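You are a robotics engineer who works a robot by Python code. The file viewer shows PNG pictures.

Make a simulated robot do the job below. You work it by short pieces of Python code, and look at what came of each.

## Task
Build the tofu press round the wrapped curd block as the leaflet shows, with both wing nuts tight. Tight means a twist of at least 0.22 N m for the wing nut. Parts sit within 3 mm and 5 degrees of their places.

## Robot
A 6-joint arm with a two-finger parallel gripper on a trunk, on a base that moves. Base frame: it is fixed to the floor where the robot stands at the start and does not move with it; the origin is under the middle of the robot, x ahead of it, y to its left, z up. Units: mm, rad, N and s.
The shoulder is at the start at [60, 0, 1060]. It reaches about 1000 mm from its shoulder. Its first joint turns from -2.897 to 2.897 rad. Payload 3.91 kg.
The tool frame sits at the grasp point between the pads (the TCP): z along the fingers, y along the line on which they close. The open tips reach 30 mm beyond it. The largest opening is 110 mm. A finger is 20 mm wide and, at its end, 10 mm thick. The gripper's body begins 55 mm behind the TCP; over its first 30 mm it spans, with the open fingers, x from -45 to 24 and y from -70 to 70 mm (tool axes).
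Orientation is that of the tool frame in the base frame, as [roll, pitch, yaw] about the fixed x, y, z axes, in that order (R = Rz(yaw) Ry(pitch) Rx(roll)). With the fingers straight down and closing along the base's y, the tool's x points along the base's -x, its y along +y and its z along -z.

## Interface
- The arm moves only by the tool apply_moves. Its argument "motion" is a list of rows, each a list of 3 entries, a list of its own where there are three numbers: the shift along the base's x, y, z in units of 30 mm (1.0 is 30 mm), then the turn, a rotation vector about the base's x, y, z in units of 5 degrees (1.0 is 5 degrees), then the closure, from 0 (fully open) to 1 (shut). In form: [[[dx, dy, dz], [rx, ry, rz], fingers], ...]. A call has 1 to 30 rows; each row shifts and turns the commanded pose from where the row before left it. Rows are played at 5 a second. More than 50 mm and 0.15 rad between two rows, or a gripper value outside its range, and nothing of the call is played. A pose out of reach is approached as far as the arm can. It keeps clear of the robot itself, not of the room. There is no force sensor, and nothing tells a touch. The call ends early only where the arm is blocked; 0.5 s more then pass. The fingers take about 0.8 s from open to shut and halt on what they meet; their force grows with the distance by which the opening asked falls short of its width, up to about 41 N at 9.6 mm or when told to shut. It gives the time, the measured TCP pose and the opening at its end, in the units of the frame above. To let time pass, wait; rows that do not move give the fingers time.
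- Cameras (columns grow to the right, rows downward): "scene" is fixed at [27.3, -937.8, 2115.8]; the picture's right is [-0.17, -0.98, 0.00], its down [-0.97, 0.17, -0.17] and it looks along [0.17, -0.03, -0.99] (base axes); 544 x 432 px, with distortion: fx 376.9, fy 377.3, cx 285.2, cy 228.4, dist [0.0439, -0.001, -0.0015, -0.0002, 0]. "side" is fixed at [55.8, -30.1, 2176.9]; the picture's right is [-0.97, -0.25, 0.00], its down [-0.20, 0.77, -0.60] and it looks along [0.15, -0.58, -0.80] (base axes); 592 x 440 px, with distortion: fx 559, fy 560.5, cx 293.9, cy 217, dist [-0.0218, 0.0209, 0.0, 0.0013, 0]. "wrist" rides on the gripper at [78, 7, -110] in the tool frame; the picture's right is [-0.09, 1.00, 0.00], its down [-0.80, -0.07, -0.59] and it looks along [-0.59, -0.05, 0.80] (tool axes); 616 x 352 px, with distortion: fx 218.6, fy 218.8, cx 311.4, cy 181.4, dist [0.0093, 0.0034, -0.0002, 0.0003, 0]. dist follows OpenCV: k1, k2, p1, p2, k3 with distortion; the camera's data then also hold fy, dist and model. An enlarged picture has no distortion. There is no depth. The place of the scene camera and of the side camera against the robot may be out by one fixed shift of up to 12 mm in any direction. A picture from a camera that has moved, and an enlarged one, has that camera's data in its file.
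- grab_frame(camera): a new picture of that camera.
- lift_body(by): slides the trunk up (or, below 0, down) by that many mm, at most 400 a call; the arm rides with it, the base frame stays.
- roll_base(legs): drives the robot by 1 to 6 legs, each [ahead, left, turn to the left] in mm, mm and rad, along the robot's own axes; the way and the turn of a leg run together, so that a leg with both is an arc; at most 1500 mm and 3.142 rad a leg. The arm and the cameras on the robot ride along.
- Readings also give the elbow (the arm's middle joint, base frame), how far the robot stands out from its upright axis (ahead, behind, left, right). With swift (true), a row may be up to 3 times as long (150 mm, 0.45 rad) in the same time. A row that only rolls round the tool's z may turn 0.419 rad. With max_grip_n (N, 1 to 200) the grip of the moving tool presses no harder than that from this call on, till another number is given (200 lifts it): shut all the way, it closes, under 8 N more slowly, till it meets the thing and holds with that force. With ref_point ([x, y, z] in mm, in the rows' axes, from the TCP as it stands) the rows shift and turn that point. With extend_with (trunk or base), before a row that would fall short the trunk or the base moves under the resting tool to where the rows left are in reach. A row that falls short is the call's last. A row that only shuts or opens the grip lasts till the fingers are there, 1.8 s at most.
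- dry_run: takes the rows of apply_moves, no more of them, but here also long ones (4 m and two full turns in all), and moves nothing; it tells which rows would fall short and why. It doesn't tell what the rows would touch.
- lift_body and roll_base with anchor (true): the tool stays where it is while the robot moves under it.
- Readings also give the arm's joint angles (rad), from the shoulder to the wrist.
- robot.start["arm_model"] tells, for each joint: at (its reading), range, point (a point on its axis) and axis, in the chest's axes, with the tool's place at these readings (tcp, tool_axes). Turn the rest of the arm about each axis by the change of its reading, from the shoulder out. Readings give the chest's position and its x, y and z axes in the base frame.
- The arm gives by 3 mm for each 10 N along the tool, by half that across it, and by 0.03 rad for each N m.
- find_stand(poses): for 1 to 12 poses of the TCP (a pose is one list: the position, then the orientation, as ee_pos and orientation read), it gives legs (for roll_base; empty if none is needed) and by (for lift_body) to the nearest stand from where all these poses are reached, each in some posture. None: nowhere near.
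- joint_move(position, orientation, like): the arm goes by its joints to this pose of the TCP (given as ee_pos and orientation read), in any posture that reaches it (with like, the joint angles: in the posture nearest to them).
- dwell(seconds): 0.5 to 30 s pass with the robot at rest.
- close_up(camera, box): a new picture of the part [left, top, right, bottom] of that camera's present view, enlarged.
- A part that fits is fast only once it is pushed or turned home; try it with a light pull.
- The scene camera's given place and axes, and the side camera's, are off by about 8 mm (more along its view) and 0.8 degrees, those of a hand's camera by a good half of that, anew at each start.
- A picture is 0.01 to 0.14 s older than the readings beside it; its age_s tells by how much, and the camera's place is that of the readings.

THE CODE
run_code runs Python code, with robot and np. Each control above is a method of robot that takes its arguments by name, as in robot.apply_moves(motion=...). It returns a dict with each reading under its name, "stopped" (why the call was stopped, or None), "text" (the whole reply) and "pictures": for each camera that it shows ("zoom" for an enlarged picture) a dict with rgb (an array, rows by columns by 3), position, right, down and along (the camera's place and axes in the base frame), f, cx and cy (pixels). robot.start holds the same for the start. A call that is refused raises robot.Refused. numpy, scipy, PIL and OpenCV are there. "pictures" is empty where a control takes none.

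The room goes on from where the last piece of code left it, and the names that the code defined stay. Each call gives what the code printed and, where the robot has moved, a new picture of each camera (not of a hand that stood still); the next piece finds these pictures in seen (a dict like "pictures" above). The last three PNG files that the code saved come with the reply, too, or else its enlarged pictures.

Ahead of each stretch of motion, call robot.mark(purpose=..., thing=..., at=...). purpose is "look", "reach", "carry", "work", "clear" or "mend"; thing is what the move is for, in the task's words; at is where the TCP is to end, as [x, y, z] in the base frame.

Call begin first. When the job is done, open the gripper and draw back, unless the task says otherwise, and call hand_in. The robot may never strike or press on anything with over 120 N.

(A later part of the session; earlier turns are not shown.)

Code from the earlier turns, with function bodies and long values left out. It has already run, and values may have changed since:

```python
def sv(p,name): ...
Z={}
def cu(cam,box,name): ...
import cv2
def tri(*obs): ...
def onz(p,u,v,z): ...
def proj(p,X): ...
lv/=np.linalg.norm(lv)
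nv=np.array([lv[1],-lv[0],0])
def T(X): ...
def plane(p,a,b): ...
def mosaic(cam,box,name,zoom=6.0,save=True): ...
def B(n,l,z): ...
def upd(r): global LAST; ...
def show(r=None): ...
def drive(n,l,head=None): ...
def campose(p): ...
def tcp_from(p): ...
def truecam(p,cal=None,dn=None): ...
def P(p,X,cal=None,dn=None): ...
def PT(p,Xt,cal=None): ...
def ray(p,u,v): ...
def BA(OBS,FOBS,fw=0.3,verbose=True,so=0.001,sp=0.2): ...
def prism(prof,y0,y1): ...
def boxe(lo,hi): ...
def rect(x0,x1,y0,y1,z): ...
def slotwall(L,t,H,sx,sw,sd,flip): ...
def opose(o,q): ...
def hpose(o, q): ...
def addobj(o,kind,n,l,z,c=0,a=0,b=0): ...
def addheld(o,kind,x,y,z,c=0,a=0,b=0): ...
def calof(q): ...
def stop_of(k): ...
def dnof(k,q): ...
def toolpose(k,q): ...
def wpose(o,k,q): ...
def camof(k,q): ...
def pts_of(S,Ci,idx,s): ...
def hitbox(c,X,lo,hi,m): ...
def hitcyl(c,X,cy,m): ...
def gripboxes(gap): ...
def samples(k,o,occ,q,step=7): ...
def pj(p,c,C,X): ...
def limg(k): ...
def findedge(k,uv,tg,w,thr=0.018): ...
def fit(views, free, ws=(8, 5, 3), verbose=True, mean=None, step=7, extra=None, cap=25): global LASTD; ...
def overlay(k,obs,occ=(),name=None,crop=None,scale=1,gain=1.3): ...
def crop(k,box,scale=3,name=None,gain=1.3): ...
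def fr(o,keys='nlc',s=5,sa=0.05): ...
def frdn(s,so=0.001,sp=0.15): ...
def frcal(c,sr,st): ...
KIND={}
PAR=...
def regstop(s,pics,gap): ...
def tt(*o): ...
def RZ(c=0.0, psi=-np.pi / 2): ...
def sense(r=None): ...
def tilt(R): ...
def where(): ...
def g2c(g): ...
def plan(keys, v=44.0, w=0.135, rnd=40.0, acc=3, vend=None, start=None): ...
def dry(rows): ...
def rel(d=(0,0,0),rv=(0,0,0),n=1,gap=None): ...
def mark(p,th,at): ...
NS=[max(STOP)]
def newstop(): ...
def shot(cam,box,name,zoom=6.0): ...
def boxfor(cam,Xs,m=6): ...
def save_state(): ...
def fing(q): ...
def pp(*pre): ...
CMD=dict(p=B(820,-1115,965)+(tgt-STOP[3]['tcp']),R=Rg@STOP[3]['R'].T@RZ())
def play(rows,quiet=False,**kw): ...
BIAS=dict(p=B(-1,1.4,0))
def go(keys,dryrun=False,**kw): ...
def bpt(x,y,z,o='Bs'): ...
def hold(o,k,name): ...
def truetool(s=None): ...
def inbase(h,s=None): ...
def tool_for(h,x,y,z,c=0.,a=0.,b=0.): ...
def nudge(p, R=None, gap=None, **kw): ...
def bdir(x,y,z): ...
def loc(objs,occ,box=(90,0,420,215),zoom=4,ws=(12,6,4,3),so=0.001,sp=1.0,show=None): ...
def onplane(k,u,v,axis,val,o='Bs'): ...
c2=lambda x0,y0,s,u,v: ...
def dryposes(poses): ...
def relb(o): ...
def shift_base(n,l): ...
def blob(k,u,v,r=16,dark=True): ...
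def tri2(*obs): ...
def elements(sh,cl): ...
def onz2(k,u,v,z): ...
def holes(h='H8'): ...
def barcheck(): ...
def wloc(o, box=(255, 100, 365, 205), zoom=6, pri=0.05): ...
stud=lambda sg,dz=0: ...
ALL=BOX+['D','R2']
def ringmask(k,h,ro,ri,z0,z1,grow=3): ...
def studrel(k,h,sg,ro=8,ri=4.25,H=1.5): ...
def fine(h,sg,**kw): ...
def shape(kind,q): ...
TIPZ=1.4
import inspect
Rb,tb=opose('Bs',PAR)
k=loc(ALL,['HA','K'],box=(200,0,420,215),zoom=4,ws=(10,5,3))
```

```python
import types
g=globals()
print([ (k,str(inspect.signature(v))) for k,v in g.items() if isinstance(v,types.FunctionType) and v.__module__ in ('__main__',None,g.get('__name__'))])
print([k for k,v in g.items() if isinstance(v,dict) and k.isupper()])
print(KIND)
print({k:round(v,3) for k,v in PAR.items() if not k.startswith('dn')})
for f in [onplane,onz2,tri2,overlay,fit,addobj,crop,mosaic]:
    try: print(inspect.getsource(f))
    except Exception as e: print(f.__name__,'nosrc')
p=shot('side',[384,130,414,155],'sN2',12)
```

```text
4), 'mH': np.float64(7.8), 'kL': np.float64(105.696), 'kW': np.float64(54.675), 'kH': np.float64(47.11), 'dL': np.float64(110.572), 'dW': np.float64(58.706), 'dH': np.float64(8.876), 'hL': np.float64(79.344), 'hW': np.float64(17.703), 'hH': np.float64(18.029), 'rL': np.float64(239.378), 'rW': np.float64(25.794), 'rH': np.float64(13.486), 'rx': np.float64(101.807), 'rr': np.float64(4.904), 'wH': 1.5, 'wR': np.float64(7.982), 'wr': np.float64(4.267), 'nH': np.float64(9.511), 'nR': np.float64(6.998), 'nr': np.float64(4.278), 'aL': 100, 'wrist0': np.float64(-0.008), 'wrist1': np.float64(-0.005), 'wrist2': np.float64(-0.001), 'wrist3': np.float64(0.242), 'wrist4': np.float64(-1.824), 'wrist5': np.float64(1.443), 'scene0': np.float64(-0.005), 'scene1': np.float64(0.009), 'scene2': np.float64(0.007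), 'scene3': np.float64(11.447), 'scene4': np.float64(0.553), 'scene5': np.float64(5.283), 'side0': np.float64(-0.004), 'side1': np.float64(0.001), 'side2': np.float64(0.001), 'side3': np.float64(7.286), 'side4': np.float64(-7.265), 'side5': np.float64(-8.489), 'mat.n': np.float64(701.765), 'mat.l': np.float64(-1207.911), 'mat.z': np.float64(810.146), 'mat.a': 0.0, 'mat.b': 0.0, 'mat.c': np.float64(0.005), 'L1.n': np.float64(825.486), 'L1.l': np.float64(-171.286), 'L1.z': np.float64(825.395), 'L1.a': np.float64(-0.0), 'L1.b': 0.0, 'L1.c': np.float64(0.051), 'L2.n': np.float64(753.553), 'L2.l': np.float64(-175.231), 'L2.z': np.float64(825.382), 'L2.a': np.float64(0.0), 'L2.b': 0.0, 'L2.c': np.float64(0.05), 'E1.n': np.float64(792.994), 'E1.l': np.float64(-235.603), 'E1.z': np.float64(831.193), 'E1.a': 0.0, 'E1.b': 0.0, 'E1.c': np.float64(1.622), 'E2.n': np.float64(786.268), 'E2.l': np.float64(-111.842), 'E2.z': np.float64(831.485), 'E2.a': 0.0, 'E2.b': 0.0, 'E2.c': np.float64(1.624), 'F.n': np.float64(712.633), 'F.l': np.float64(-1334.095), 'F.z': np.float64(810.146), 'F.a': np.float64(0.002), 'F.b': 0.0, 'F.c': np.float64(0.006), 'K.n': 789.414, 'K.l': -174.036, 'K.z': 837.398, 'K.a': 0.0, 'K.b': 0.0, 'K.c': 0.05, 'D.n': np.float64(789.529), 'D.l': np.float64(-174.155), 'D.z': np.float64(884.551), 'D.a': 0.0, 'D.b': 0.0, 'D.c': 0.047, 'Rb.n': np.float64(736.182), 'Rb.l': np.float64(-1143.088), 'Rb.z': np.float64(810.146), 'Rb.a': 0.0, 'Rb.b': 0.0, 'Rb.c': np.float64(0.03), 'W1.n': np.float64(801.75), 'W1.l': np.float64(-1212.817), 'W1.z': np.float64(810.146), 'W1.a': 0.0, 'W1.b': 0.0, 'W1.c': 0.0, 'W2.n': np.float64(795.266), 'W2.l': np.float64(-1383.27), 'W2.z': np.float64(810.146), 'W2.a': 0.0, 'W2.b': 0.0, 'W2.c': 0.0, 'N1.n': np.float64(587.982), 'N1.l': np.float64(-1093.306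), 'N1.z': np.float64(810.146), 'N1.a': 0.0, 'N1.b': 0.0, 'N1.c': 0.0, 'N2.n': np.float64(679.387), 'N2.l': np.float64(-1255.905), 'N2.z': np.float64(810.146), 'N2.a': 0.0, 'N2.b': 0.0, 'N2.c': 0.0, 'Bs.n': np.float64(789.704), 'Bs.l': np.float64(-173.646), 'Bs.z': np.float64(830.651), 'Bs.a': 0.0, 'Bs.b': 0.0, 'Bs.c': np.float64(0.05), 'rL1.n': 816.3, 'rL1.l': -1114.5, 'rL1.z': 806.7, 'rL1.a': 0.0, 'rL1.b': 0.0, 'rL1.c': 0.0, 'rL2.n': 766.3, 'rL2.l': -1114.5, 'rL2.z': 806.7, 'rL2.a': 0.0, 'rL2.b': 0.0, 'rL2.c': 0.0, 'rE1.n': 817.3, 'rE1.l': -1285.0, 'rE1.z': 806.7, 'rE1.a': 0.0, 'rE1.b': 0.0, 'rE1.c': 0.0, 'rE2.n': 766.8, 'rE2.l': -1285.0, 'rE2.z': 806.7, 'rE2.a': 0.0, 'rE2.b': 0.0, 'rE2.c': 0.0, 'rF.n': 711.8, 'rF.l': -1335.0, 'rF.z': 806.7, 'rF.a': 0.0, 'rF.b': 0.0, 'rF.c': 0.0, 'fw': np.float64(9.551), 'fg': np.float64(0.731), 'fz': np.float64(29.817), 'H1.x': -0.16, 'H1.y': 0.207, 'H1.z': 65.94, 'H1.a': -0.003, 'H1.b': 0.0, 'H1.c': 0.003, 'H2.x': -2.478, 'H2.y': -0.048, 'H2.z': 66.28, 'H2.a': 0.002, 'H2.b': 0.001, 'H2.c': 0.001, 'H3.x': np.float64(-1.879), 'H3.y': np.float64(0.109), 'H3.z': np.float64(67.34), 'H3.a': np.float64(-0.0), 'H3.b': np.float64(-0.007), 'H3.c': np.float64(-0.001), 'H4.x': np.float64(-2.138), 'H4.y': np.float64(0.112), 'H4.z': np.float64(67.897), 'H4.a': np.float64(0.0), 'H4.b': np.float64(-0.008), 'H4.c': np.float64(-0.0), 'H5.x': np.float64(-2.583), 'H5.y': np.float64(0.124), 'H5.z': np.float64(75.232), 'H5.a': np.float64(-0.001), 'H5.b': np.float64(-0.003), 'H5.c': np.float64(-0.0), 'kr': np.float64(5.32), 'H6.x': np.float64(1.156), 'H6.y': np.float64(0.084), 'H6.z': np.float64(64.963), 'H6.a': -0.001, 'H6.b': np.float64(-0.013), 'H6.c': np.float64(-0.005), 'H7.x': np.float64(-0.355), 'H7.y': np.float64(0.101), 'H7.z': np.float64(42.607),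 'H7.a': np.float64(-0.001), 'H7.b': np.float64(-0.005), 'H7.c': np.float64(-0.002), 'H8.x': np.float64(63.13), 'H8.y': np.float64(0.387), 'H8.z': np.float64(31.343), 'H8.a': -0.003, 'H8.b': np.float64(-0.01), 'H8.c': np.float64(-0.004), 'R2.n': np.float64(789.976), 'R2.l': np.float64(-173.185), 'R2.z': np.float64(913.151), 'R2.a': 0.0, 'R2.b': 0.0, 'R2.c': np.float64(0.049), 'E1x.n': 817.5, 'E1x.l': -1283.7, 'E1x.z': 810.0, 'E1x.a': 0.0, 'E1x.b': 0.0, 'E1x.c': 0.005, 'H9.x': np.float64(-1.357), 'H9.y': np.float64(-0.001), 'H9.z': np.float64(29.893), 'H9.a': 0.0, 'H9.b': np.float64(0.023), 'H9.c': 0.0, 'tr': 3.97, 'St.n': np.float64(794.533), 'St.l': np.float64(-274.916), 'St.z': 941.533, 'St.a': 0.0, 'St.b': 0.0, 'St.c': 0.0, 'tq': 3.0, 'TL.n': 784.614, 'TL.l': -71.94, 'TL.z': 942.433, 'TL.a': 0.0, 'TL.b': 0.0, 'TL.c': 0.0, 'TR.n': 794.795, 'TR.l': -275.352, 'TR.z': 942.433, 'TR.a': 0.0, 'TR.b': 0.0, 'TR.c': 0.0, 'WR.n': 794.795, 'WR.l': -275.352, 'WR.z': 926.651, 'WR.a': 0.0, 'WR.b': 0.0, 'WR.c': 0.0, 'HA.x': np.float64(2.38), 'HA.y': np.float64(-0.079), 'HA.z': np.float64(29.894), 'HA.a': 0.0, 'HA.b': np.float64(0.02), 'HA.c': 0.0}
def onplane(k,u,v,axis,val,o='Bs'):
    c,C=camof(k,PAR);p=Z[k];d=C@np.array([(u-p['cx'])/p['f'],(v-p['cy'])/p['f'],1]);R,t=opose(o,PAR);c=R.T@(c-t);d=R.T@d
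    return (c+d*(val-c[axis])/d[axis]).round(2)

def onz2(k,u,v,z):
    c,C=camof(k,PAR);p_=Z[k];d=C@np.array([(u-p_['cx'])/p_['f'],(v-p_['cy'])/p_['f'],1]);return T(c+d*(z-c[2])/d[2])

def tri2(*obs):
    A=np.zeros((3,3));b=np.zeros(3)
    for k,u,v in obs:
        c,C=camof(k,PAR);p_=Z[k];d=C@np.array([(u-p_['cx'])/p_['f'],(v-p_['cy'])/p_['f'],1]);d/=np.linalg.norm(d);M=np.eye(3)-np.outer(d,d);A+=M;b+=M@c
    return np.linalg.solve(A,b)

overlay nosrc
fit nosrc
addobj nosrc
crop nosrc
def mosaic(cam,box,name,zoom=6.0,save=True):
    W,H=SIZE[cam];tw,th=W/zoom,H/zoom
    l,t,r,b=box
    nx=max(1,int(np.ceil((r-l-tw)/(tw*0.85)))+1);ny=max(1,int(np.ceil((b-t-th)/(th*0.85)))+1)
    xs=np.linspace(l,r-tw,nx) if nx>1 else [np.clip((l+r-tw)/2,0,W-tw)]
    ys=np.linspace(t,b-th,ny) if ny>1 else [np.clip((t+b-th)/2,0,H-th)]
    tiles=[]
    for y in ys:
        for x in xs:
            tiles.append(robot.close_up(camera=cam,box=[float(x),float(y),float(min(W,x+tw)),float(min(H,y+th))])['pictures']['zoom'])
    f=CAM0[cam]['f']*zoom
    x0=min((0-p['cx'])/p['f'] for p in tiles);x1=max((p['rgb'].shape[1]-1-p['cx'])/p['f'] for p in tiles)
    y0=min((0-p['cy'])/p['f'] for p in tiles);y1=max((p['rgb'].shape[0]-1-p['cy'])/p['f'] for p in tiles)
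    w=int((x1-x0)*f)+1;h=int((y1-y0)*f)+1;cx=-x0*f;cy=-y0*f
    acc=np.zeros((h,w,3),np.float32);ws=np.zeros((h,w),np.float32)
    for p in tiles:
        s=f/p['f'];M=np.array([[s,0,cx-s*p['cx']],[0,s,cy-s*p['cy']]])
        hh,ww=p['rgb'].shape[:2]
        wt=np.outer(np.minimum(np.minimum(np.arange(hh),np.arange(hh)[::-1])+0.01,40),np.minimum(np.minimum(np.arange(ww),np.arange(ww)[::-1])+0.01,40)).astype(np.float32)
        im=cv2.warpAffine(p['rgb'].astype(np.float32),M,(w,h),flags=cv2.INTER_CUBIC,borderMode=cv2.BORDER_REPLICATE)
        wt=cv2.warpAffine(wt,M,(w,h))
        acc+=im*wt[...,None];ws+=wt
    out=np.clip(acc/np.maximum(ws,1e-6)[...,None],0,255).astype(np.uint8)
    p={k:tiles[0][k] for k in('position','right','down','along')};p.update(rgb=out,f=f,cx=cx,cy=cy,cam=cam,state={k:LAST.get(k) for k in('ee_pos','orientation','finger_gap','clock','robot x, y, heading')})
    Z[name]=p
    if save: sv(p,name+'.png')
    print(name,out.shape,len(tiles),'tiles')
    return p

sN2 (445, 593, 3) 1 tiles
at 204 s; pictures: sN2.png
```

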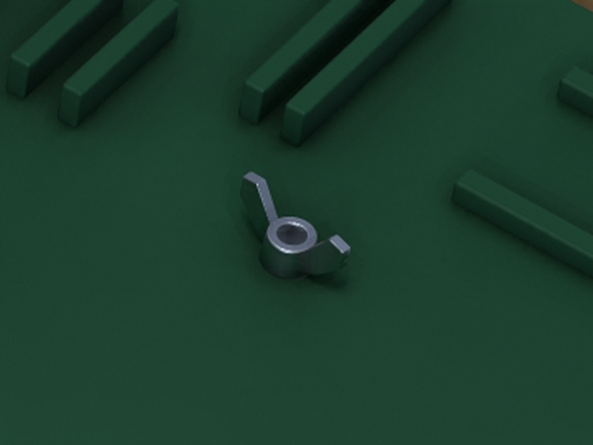

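```python
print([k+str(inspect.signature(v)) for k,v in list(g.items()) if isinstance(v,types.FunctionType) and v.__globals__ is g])
print([k for k,v in g.items() if isinstance(v,dict) and k.isupper()])
print(KIND)
zt=810.15
for nm,sS,sC in [('N1',[(255,390),(227,376),(290,384)],[(115,255),(110,226),(127,283)]),('N2',[(287,144),(268,116),(311,149)],[(427,183),(444,156),(421,208)])]:
    P=[T(tri2(('sN',)+a,('cN',)+b)) for a,b in zip(sS,sC)]
    print(nm,P)
    Q=[onz2('cN',*b,zt+h) for b,h in zip(sC,(9.5,19,19))];print(Q)
    S=[onz2('sN',*b,zt+h) for b,h in zip(sS,(9.5,19,19))];print(S)
    for X in (P,Q,S):
        dd=np.array(X[1])-np.array(X[2]);print('  dir',np.degrees(np.arctan2(dd[1],dd[0])),np.hypot(dd[0],dd[1]))
p=shot('scene',[110,30,290,170],'cL',4)
p=shot('side',[10,130,230,340],'sL',3)
```

```text
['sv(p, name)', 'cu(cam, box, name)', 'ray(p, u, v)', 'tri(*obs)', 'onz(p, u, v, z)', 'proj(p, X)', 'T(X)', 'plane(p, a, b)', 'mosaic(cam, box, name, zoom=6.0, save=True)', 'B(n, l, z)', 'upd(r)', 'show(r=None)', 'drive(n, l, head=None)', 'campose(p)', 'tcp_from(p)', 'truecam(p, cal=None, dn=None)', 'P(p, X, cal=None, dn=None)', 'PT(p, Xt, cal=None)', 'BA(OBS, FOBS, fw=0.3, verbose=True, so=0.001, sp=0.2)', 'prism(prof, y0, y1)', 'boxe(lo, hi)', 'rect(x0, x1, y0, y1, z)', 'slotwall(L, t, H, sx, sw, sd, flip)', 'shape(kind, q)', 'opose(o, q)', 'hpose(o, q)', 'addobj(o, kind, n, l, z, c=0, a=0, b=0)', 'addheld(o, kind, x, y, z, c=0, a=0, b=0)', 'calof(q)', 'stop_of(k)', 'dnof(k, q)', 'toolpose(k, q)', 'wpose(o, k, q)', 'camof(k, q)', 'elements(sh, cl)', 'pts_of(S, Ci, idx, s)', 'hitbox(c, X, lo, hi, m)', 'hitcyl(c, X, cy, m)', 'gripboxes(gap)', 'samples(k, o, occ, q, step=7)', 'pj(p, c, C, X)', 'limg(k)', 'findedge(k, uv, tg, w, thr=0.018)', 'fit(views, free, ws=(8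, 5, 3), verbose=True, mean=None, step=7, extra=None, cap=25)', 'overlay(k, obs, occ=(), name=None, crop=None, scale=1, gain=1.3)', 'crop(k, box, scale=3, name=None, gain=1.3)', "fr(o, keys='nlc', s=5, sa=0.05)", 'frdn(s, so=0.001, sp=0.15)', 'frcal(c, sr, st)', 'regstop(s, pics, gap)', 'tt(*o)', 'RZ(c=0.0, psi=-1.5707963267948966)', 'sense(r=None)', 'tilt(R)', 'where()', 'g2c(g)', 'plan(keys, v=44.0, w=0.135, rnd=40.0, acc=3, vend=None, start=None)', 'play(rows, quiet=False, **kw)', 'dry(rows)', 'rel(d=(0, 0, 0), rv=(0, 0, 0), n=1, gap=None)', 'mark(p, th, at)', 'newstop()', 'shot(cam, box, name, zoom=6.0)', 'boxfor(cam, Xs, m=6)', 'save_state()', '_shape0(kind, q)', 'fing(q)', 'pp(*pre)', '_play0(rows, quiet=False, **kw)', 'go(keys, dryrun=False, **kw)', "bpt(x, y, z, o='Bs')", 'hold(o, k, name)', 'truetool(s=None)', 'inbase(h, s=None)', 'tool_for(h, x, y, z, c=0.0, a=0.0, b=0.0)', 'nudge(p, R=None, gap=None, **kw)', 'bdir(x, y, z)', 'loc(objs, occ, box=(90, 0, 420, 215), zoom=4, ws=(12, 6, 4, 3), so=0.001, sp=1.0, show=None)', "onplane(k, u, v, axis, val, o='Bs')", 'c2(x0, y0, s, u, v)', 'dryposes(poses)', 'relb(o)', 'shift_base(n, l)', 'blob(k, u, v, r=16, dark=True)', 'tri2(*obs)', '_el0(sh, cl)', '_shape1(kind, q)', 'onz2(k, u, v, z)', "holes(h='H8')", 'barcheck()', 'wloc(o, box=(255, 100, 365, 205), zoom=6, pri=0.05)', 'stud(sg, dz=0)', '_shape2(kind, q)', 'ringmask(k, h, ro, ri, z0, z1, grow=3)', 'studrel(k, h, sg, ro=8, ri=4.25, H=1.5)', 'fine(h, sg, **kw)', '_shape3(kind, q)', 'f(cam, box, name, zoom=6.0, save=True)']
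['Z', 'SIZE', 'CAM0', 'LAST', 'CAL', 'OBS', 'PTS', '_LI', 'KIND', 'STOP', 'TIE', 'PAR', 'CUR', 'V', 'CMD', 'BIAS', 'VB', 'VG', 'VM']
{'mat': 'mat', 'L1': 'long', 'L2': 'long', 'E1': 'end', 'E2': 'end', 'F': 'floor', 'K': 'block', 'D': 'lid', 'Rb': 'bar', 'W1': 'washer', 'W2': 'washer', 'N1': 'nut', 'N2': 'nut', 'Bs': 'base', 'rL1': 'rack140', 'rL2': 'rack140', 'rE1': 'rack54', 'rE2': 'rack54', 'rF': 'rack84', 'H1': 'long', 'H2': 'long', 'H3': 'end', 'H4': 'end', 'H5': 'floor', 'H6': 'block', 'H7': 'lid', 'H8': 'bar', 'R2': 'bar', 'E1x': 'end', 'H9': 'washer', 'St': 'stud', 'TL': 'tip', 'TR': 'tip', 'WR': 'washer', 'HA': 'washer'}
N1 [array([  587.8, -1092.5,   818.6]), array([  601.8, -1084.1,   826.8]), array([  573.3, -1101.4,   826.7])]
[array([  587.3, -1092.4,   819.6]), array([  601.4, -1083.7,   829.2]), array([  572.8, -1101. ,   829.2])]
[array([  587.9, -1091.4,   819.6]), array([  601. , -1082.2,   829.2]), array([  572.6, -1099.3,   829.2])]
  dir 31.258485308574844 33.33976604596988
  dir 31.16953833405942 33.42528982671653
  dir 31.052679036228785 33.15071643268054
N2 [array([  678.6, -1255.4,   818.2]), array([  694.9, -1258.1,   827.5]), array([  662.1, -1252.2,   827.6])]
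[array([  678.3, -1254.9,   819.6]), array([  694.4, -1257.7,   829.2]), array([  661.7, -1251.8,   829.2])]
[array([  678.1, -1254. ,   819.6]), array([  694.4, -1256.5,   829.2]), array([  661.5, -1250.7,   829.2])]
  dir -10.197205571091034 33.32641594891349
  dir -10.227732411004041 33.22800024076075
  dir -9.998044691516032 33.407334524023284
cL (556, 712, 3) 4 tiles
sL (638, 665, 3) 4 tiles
at 204 s; pictures: cL.png, sL.png
```

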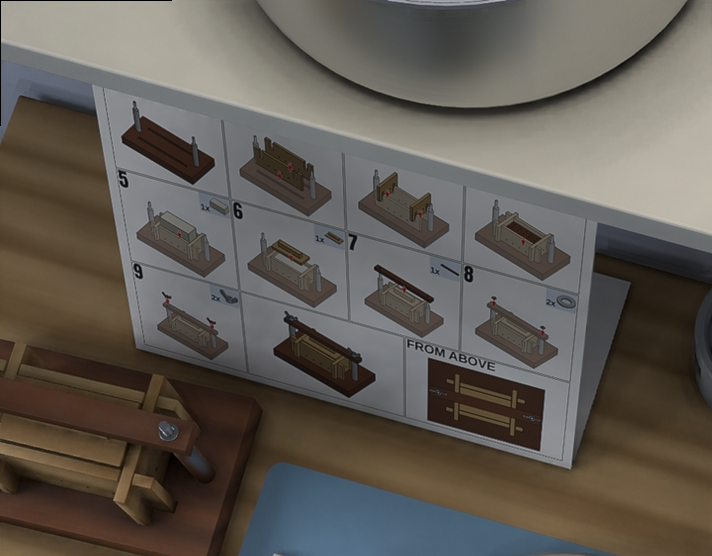

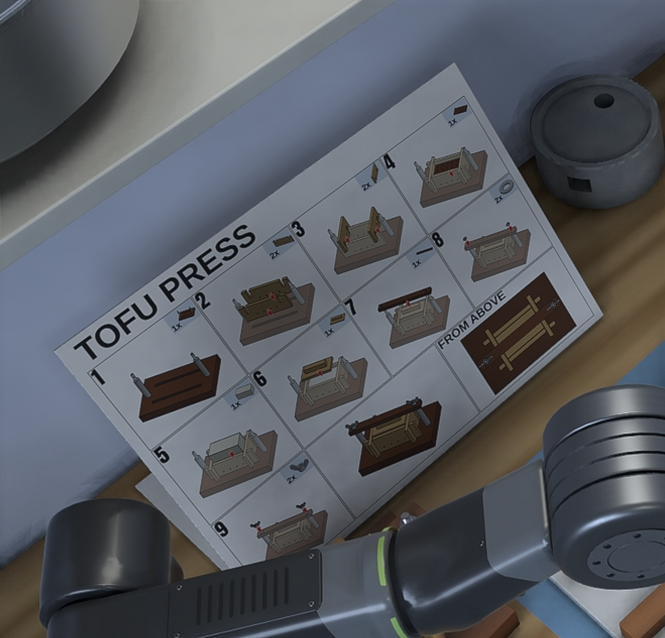

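```python
for nm,v in list(g.items()):
    if isinstance(v,types.FunctionType) and v.__globals__ is g:
        def names(c):
            s=set(c.co_names)
            for cc in c.co_consts:
                if isinstance(cc,types.CodeType): s|=names(cc)
            return s
        u=names(v.__code__)&{'P','Q','S','X','f','g','d','p','k','Rb','tb','zt','dd'}
        if u: print(nm,u)
print('BR',T(tri2(('cL',572,468),('sL',602,316))))
print('rowline L',T(tri2(('cL',116,170),('sL',148,447))))
print('rowline R',T(tri2(('cL',581,284),('sL',508,172))))
print('BL',onz2('cL',136,348,806.7))
print({k:round(float(v),2) for k,v in PAR.items() if '.' not in k and not k[-1].isdigit()})
print(shape('nut',PAR))
print(shape('stud',PAR))
print(gripboxes(14))
print(robot.start['arm_model'])
p=shot('scene',[0,50,130,180],'cH',4)
```

```text
BA {'P'}
boxfor {'P'}
barcheck {'P'}
BR [ 904.4 -582.8  800. ]
rowline L [ 989.2 -173.3  966.4]
rowline R [ 999.4 -573.9  959.8]
BL [ 898.5 -163.6  806.7]
{'bL': 249.22, 'bW': 159.44, 'bH': 27.02, 'gL': 170.99, 'gy': 35.87, 'gw': 11.05, 'px': 101.83, 'ph': 82.48, 'pr': 8.89, 'sh': 110.88, 'sr': 3.91, 'lL': 169.61, 'lt': 9.85, 'lH': 65.21, 'lsx': 61.77, 'lsw': 11.08, 'lsd': 30.09, 'eL': 117.73, 'et': 9.93, 'eH': 59.28, 'esx': 36.04, 'esw': 11.7, 'esd': 30.11, 'fL': 110.47, 'ft': 5.87, 'fW': 58.24, 'mL': 378.75, 'mW': 279.11, 'mH': 7.8, 'kL': 105.7, 'kW': 54.67, 'kH': 47.11, 'dL': 110.57, 'dW': 58.71, 'dH': 8.88, 'hL': 79.34, 'hW': 17.7, 'hH': 18.03, 'rL': 239.38, 'rW': 25.79, 'rH': 13.49, 'rx': 101.81, 'rr': 4.9, 'wH': 1.5, 'wR': 7.98, 'wr': 4.27, 'nH': 9.51, 'nR': 7.0, 'nr': 4.28, 'aL': 100.0, 'fw': 9.55, 'fg': 0.73, 'fz': 29.82, 'kr': 5.32, 'tr': 3.97, 'tq': 3.0}
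{'circs': [(0, 0, np.float64(9.511435407399201), np.float64(6.9980005320181355)), (0, 0, np.float64(9.511435407399201), np.float64(4.278483342762051))], 'cyls': [(0, 0, 0, np.float64(9.511435407399201), np.float64(6.9980005320181355))]}
{'cyls': [(0, 0, -13, 0, 3.97)], 'circs': [(0, 0, 0, 3.97)], 'trim': 0.5}
[((-45, -72, -140), (25, 72, -54)), ((-10.8, -17.8, 5), (10.8, -6.3, 30.8)), ((-10.8, -23.0, -20), (10.8, -6.3, 8)), ((-11, -28.0, -56), (11, -6.3, -20)), ((-10.8, 6.3, 5), (10.8, 17.8, 30.8)), ((-10.8, 6.3, -20), (10.8, 23.0, 8)), ((-11, 6.3, -56), (11, 28.0, -20))]
{'at': [0.62553, 0.30665, 0.0, 1.69541, 0.0, 1.13953, -0.62553], 'range': [[-2.86234, 2.86234], [-1.46608, 2.05949], [0.0, 0.0], [0.03491, 2.6529], [-2.86234, 2.86234], [-2.00713, 2.00713], [-3.00197, 3.00197]], 'point': [[59.7, 0.7, -179.9], [59.6, 0.8, 0.1], [91.2, -21.9, 123.1], [126.1, -47.0, 425.2], [194.0, -96.1, 331.7], [336.2, -279.2, 229.6], [336.2, -279.2, 159.6]], 'axis': [[0.0003, -0.0007, -1.0], [0.5855, 0.8106, -0.0004], [0.0, 0.0, 0.0], [0.5855, 0.8106, -0.0004], [0.7365, -0.5322, -0.4174], [0.5855, 0.8107, -0.0005], [0.0002, -0.0008, -1.0]], 'slides': [False, False, False, False, False, False, False], 'tcp': [336.3, -279.3, 24.6], 'tool_axes': [[-1.0, 0.0, -0.0002], [0.0, 1.0, -0.0008], [0.0002, -0.0008, -1.0]]}
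cH (511, 534, 3) 2 tiles
at 204 s; pictures: cH.png
```

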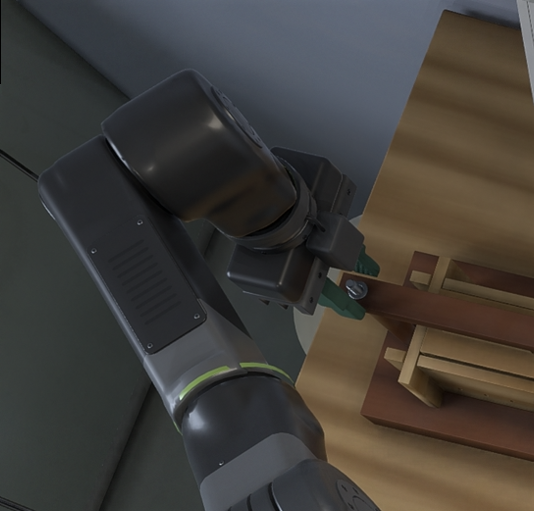

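```python
addobj('N1','nut',587.8,-1092.6,810.15,c=0);addobj('N2','nut',678.8,-1255.4,810.15,c=0)
BIAS['p']=B(-1.2,0,2.0)
cur=CMD['p']+BIAS['p']
psi1=np.radians(31.2)
def RP(psi): return RZ(0.0,psi)
up=cur+np.array([0,0,55.])
Rcur=CMD['R']
h1=B(587.8,-1092.6,866)
keys=[(up,Rcur,28),(B(600,-1040,975),RP(psi1-0.1),28),(h1+np.array([0,0,45.]),RP(psi1),28),(h1,RP(psi1),28)]
rows=go(keys,dryrun=True,rnd=25)
print(len(rows))
pos=CMD['p'].copy()
for r_ in rows:
    pos=pos+np.array(r_[0])*30;print(T(pos),np.round(r_[1][2]*5,1),end='; ')
```

```text
29 rows: every row is in reach
29
[785.6 -75.6 971.5] 0.0; [785.2 -77.7 999.7] 0.0; [ 778.1 -115.  1010.7] 4.6; [ 770.1 -156.9 1009. ] 4.9; [ 762.  -198.8 1007.3] 4.9; [ 754.  -240.7 1005.6] 4.9; [ 746.  -282.5 1003.9] 4.9; [ 738.  -324.4 1002.2] 4.9; [ 730.  -366.3 1000.5] 4.9; [ 722.  -408.1  998.8] 4.9; [ 714.  -450.   997.1] 4.9; [ 706.  -491.9  995.4] 4.9; [ 698.  -533.7  993.6] 4.9; [ 690.  -575.6  991.9] 4.9; [ 682.  -617.5  990.2] 4.9; [ 674.  -659.4  988.5] 4.9; [ 666.  -701.2  986.8] 4.9; [ 658.  -743.1  985.1] 4.9; [ 650.  -785.   983.4] 4.9; [ 642.  -826.8  981.7] 4.9; [ 634.  -868.7  980. ] 4.9; [ 625.9 -910.6  978.3] 4.9; [ 617.9 -952.5  976.6] 4.9; [ 609.9 -994.3  974.9] 4.9; [  601.9 -1035.6   969.5] 5.0; [  595.1 -1066.1   941.2] 3.2; [  589.7 -1089.5   906.3] 2.9; [  589.  -1092.6   878.2] 0.0; [  589.  -1092.6   864. ] 0.0;
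at 204 s; pictures: scene, wrist, side
```

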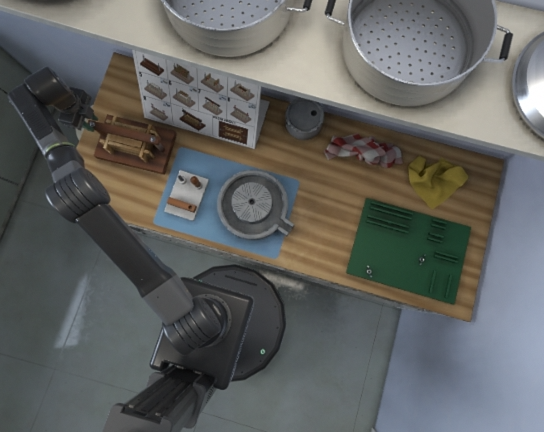

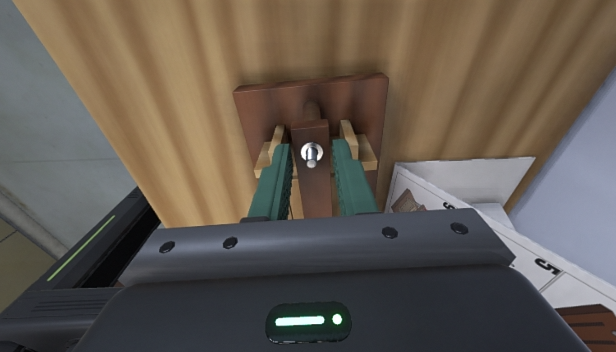

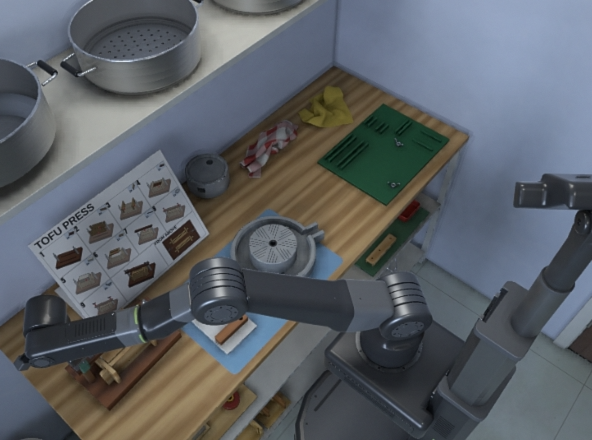

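```python
play(rows[:2],quiet=True) if False else None
mark('reach','wing nut',B(587.8,-1092.6,841.5))
go(keys,rnd=25)
kk=wloc('N1',box=(260,105,360,180))
overlay(kk,['N1'],scale=1)
p=shot('wrist',[262,110,362,168],'n1h',6)
```

```text
t 210.8 TCP [  587.6  -1089.25   864.06] read [  587.6 -1090.6   864.9] yaw,lean n,l [ 2.1129 -0.0034 -0.0029] gap 28.6 q [0.88, 0.956, 0.0, 1.344, -0.007, 0.838, -1.415] chest 1059.1 stop None
   meas-cmd [-1.4   3.35  0.06] rot about n,l,z [-0.0029  0.0034 -0.0024]
w72 (450, 615, 3) 2 tiles
dn72.3=1.56(0.31)  dn72.4=-0.67(0.05)  dn72.5=0.39(0.63)
res w72/N1:215,0.24
true [  589.3 -1089.2   864.4] true-cmd [0.3 3.4 0.4] N1 in tool frame [ 2.8  -2.12 54.31]
n1h (352, 615, 3) 1 tiles
at 211 s; pictures: scene, wrist, side, ov_w72.png, n1h.png
```

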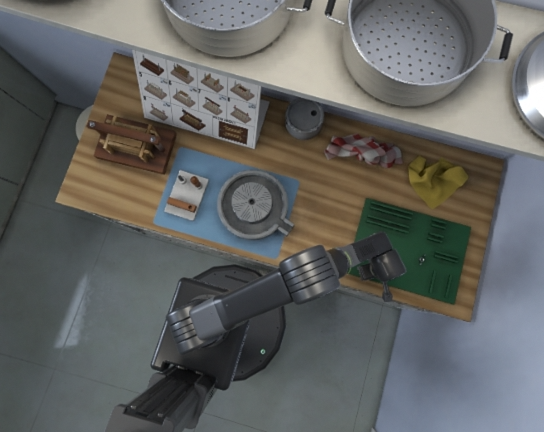

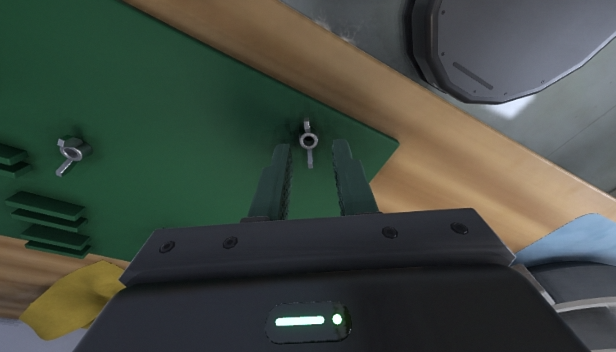

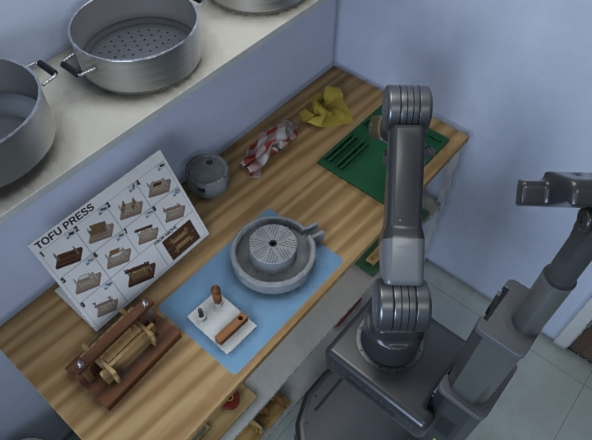

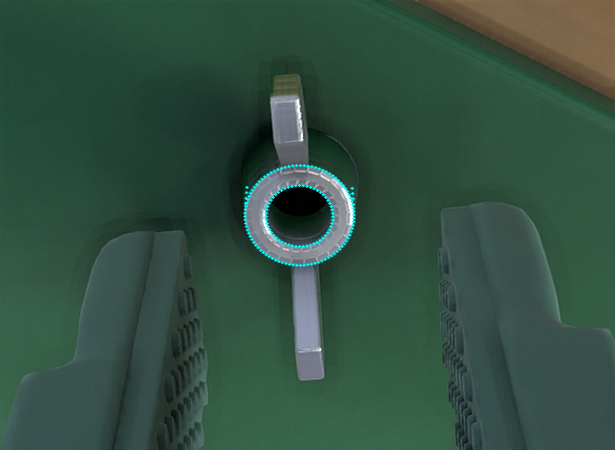

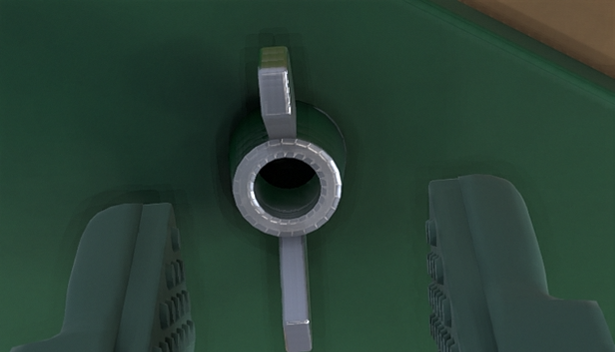

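```python
Rt,t_=truetool()
dv=Rt@np.array([2.8,-2.12,0])
print(T(dv))
play(rel((dv@nv*0.85,dv@lv*0.8,-22.7),n=3))
kk=wloc('N1',box=(262,122,362,180))
overlay(kk,['N1'],scale=1)
```

```text
[-1.3 -3.3  0. ]
t 211.9 TCP [  586.72 -1090.27   842.01] read [  587.3 -1091.9   840.6] yaw,lean n,l [ 2.1115 -0.0032 -0.0019] gap 28.6 q [0.883, 1.002, 0.0, 1.339, -0.007, 0.799, -1.417] chest 1059.1 stop None
   meas-cmd [-1.17  4.94  0.71] rot about n,l,z [-0.0019  0.0032 -0.0039]
w73 (352, 615, 3) 1 tiles
dn73.3=0.73(0.33)  dn73.4=-1.61(0.05)  dn73.5=-0.44(0.56)
res w73/N1:246,0.32
true [  588.1 -1091.4   841.6] true-cmd [0.2 3.8 0.3] N1 in tool frame [ 0.75 -0.88 31.43]
at 212 s; pictures: scene, wrist, side, ov_w73.png
```

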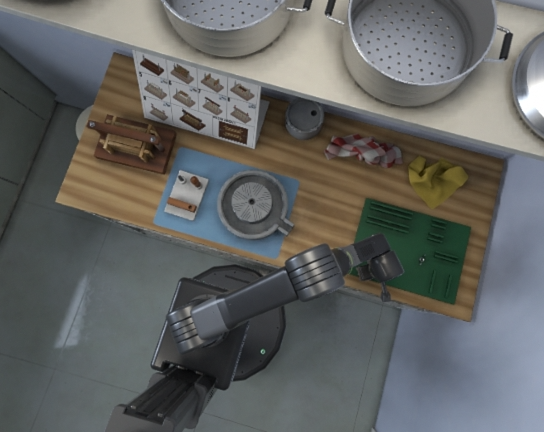

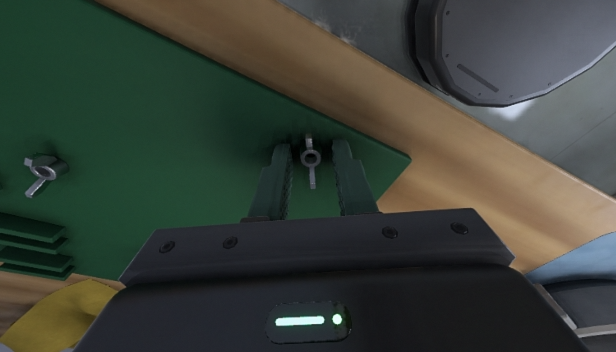

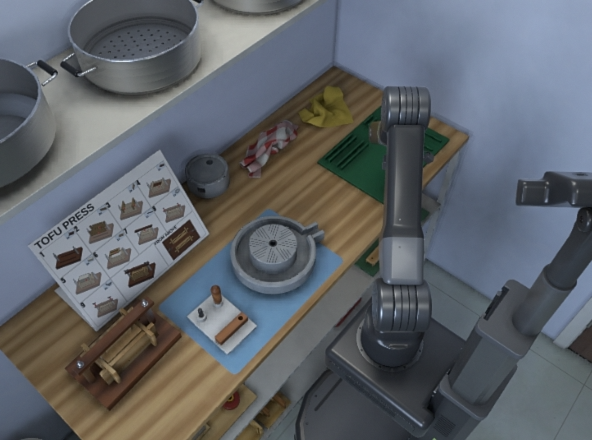

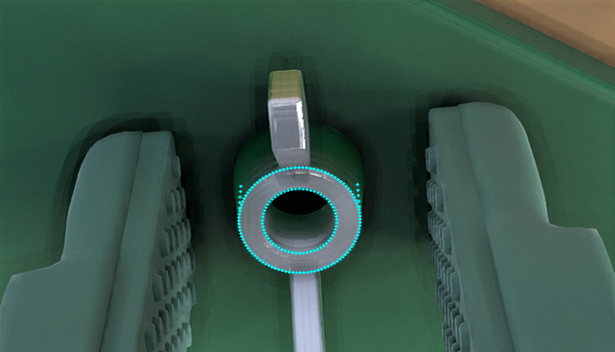

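```python
Rt,t_=truetool()
dv=Rt@np.array([0.65,-0.7,0])
rows=rel((dv@nv,dv@lv,0),n=1,gap=28)+rel((0,0,0),n=1,gap=0)
play(rows,max_grip_n=15)
kk=wloc('N1',box=(262,122,362,180))
overlay(kk,['N1'],scale=1)
```

```text
t 214.0 TCP [  588.42 -1093.45   842.16] read [  587.1 -1093.8   841.5] yaw,lean n,l [2.1139 0.0015 0.0015] gap 15.3 q [0.887, 1.004, 0.0, 1.332, 0.002, 0.805, -1.428] chest 1059.1 stop None
   meas-cmd [0.72 2.7  0.86] rot about n,l,z [ 0.0015 -0.0015 -0.0014]
w74 (352, 615, 3) 1 tiles
dn74.3=0.02(0.36)  dn74.4=1.15(0.06)  dn74.5=-0.34(0.60)
res w74/N1:225,0.35
true [  587.9 -1092.4   841.8] true-cmd [0.2 3.7 0.5] N1 in tool frame [ 0.28 -0.12 31.67]
at 214 s; pictures: scene, wrist, side, ov_w74.png
```

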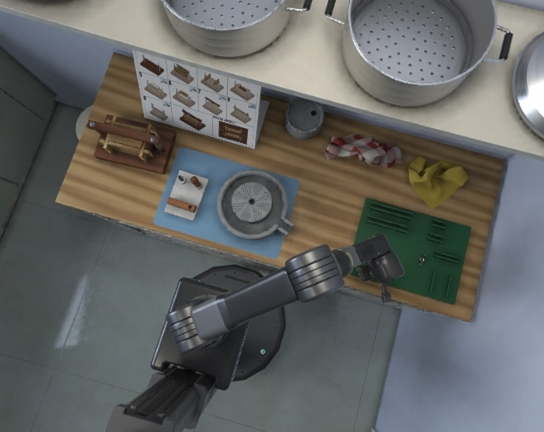

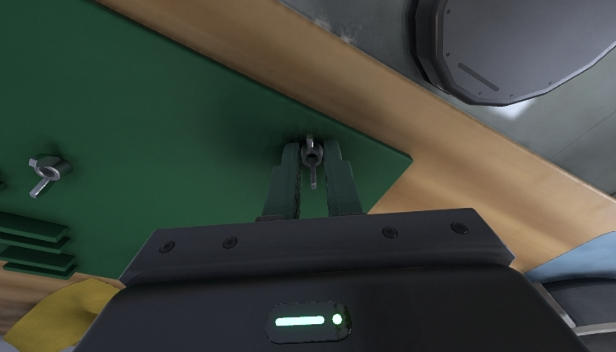

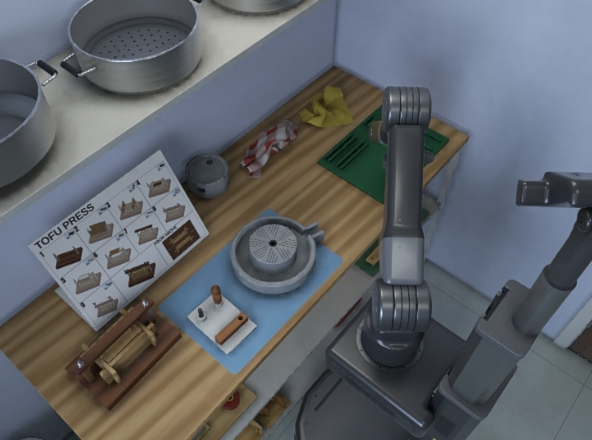

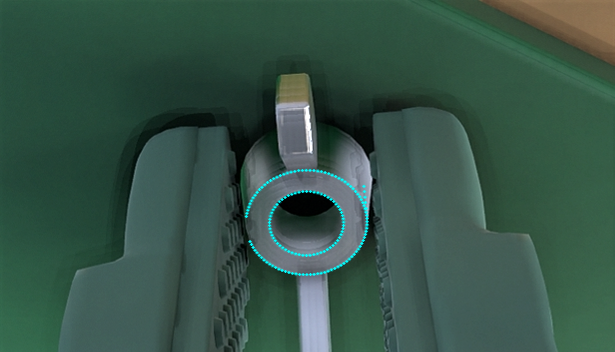

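```python
hold('N1',kk,'HN')
BIAS['p']=B(-1.2,0.6,1.8)
cur=CMD['p']+BIAS['p']
psiS=2.92+0.908
hv=stud(1,TIPZ)+np.array([0,0,6+31.7])
keys=[(cur+np.array([0,0,50.]),CMD['R'],0),(B(610,-1010,985),RP(psi1+0.3),0),(B(700,-560,1005),RP((psi1+psiS)/2+0.1),0),(hv+np.array([0,0,32.]),RP(psiS),0),(hv,RP(psiS),0)]
rows=go(keys,dryrun=True,rnd=25,w=0.14)
pos=CMD['p'].copy()
for r_ in rows:
    pos=pos+np.array(r_[0])*30;print(T(pos),np.round(r_[1][2]*5,1),end='; ')
```

```text
HN.x=0.28  HN.y=-0.12  HN.z=31.67  HN.a=0.0015  HN.b=0.0015  HN.c=-2.1139
29 rows: every row is in reach
[  587.7 -1096.1   855.6] 0.0; [  588.3 -1093.8   883.9] 0.0; [  594.7 -1070.6   918.7] 5.1; [  602.6 -1041.9   949.6] 5.8; [  610.7 -1011.    977.8] 5.9; [ 619.1 -971.   985. ] 7.7; [ 627.5 -929.   986.8] 7.7; [ 635.9 -887.   988.7] 7.7; [ 644.3 -845.   990.6] 7.7; [ 652.7 -803.   992.4] 7.7; [ 661.1 -761.   994.3] 7.7; [ 669.5 -719.   996.2] 7.7; [ 677.9 -677.1  998. ] 7.7; [ 686.3 -635.1  999.9] 7.7; [ 694.7 -593.1 1001.8] 7.7; [ 702.8 -551.  1003.3] 7.7; [ 710.2 -508.8 1004. ] 7.6; [ 717.5 -466.6 1004.7] 7.6; [ 724.8 -424.4 1005.3] 7.6; [ 732.1 -382.2 1006. ] 7.6; [ 739.5 -339.9 1006.7] 7.6; [ 746.8 -297.7 1007.3] 7.6; [ 754.1 -255.5 1008. ] 7.6; [ 761.4 -213.3 1008.6] 7.6; [ 768.7 -171.  1009.3] 7.6; [ 776.1 -128.8 1010. ] 7.6; [ 783.4  -86.6 1010.5] 7.6; [785.8 -72.5 993.1] 2.5; [785.8 -72.5 978.8] 0.0;
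at 214 s; pictures: scene, wrist, side
```

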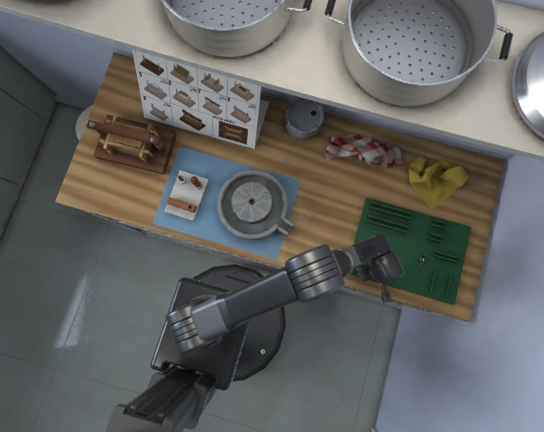

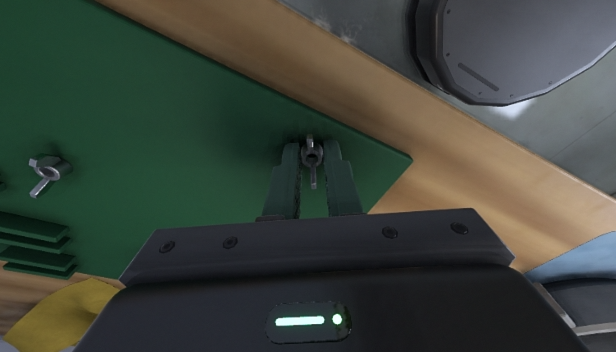

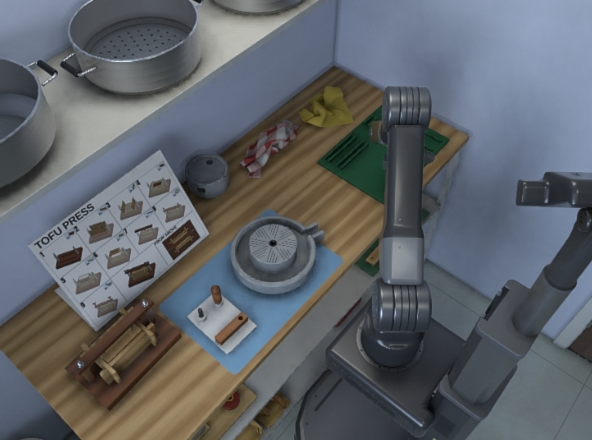

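```python
PAR['HN.c']=0.0
mark('carry','wing nut',stud(1,TIPZ)+np.array([0,0,31.7]))
go(keys,rnd=25,w=0.14)
k=loc(ALL,['HN','K'],box=(170,20,450,215),zoom=4,ws=(12,6,4,3),show=ALL)
Rb,tb=opose('Bs',PAR)
print(Rb.T@(wpose('HN',k,PAR)[1]-stud(1,TIPZ)))
p=shot('wrist',[262,112,362,170],'chk',6)
```

```text
t 220.8 TCP [784.58 -68.74 980.8 ] read [783.7 -69.2 978.6] yaw,lean n,l [-0.8907  0.0008 -0.0012] gap 15.3 q [-0.911, 1.201, 0.0, 0.443, 0.0, 1.496, -2.908] chest 1060.3 stop None
   meas-cmd [-1.23  3.8   1.96] rot about n,l,z [-0.0012 -0.0008 -0.0064]
w75 (776, 1115, 3) 6 tiles
dn75.0=0.0008(0.0006)  dn75.1=0.0005(0.0007)  dn75.2=-0.0001(0.0005)  dn75.3=0.11(0.10)  dn75.4=-0.96(0.07)  dn75.5=-1.42(0.15)
res w75/Bs:345,0.27 w75/L1:161,0.24 w75/L2:39,0.52 w75/E1:25,0.58 w75/E2:138,0.36 w75/D:186,1.40 w75/R2:246,0.89
true [785.1  -69.55 979.38] true-cmd [-0.71  2.99  0.55]
[ 2.60219842 -0.75992862  4.77370597]
chk (352, 615, 3) 1 tiles
at 221 s; pictures: scene, wrist, side, ov_w75.png, chk.png
```

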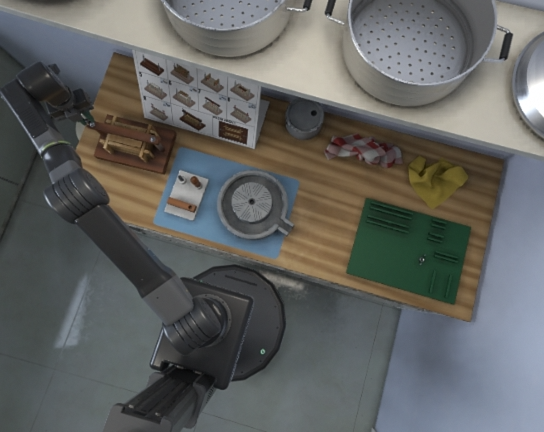

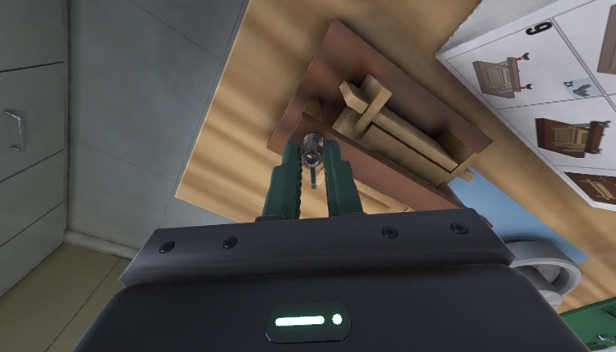

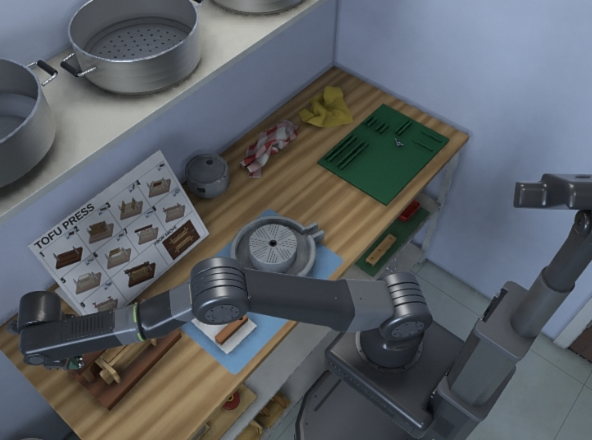

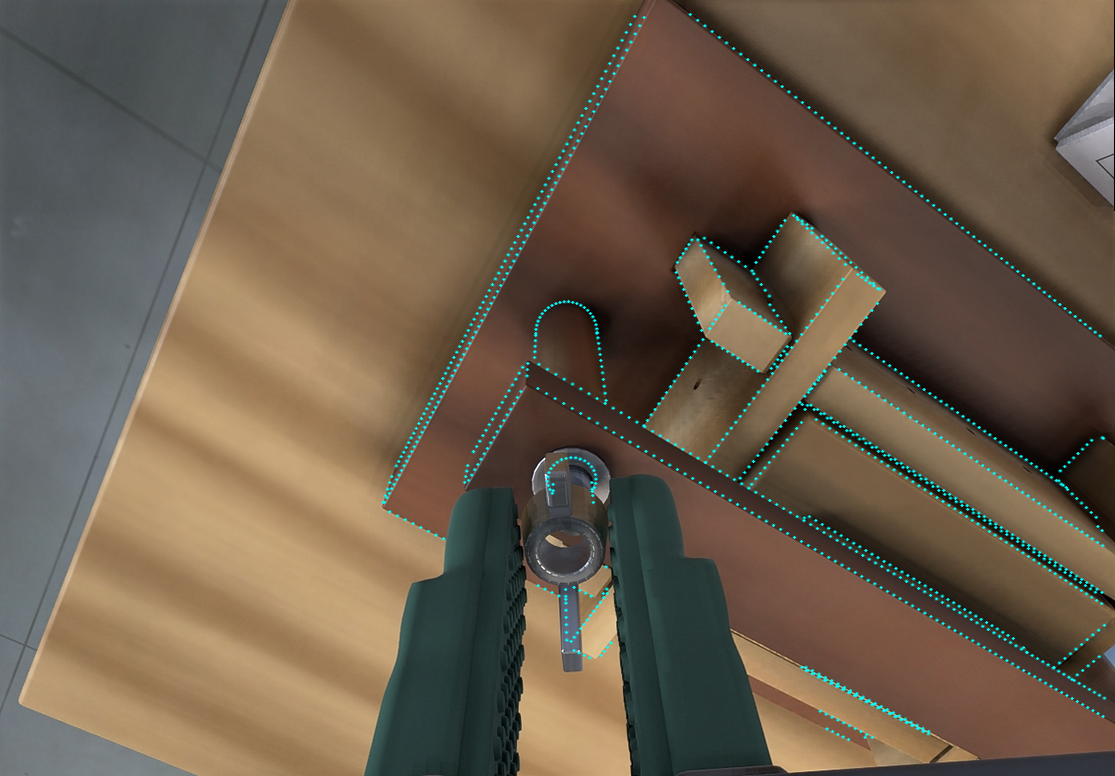

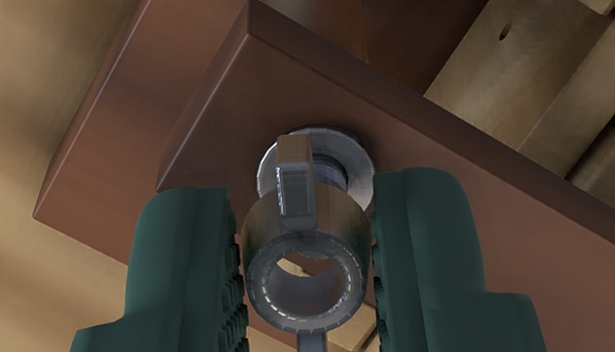

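```python
mosaic('wrist',[262,125,362,195],'w75z',6,save=False)['stop']=NS[0]
def incrop(k,x0=-0.16,x1=0.16,y0=-0.26,y1=0.08,f=1800):
    p=Z[k];s=f/p['f'];M=np.array([[s,0,-x0*f-s*p['cx']],[0,s,-y0*f-s*p['cy']]])
    return cv2.warpAffine(p['rgb'],M,(int((x1-x0)*f),int((y1-y0)*f)),flags=cv2.INTER_CUBIC)
def gam(im,g_=0.7): return (255*(im/255.)**g_).astype(np.uint8)
from PIL import Image
a=incrop('w74',-0.08,0.08);b=incrop('w75z',-0.08,0.08)
Image.fromarray(gam(np.hstack([a,b,(a//2+b//2)]))).save('cmp.png')
fit({'w75z':(['HN'],[])},{'HN.x':1,'HN.y':0.5,'HN.z':0.3},ws=(6,4,3),step=4)
print({k:(type(v),np.shape(v) if k!='boxes' else len(v)) for k,v in shape('bar',PAR).items()})
print(np.array(prism([(0,0),(1,0),(1,1)],-1,1)).shape)
```

```text
w75z (420, 615, 3) 2 tiles
HN.x=0.26(0.18)  HN.y=-0.10(0.06)  HN.z=31.65(0.28)
res w75z/HN:265,0.53
{'segs': (<class 'list'>, (12, 2, 3)), 'boxes': (<class 'list'>, 1), 'circs': (<class 'list'>, (2, 4))}
(9, 2, 3)
at 221 s; pictures: cmp.png
```

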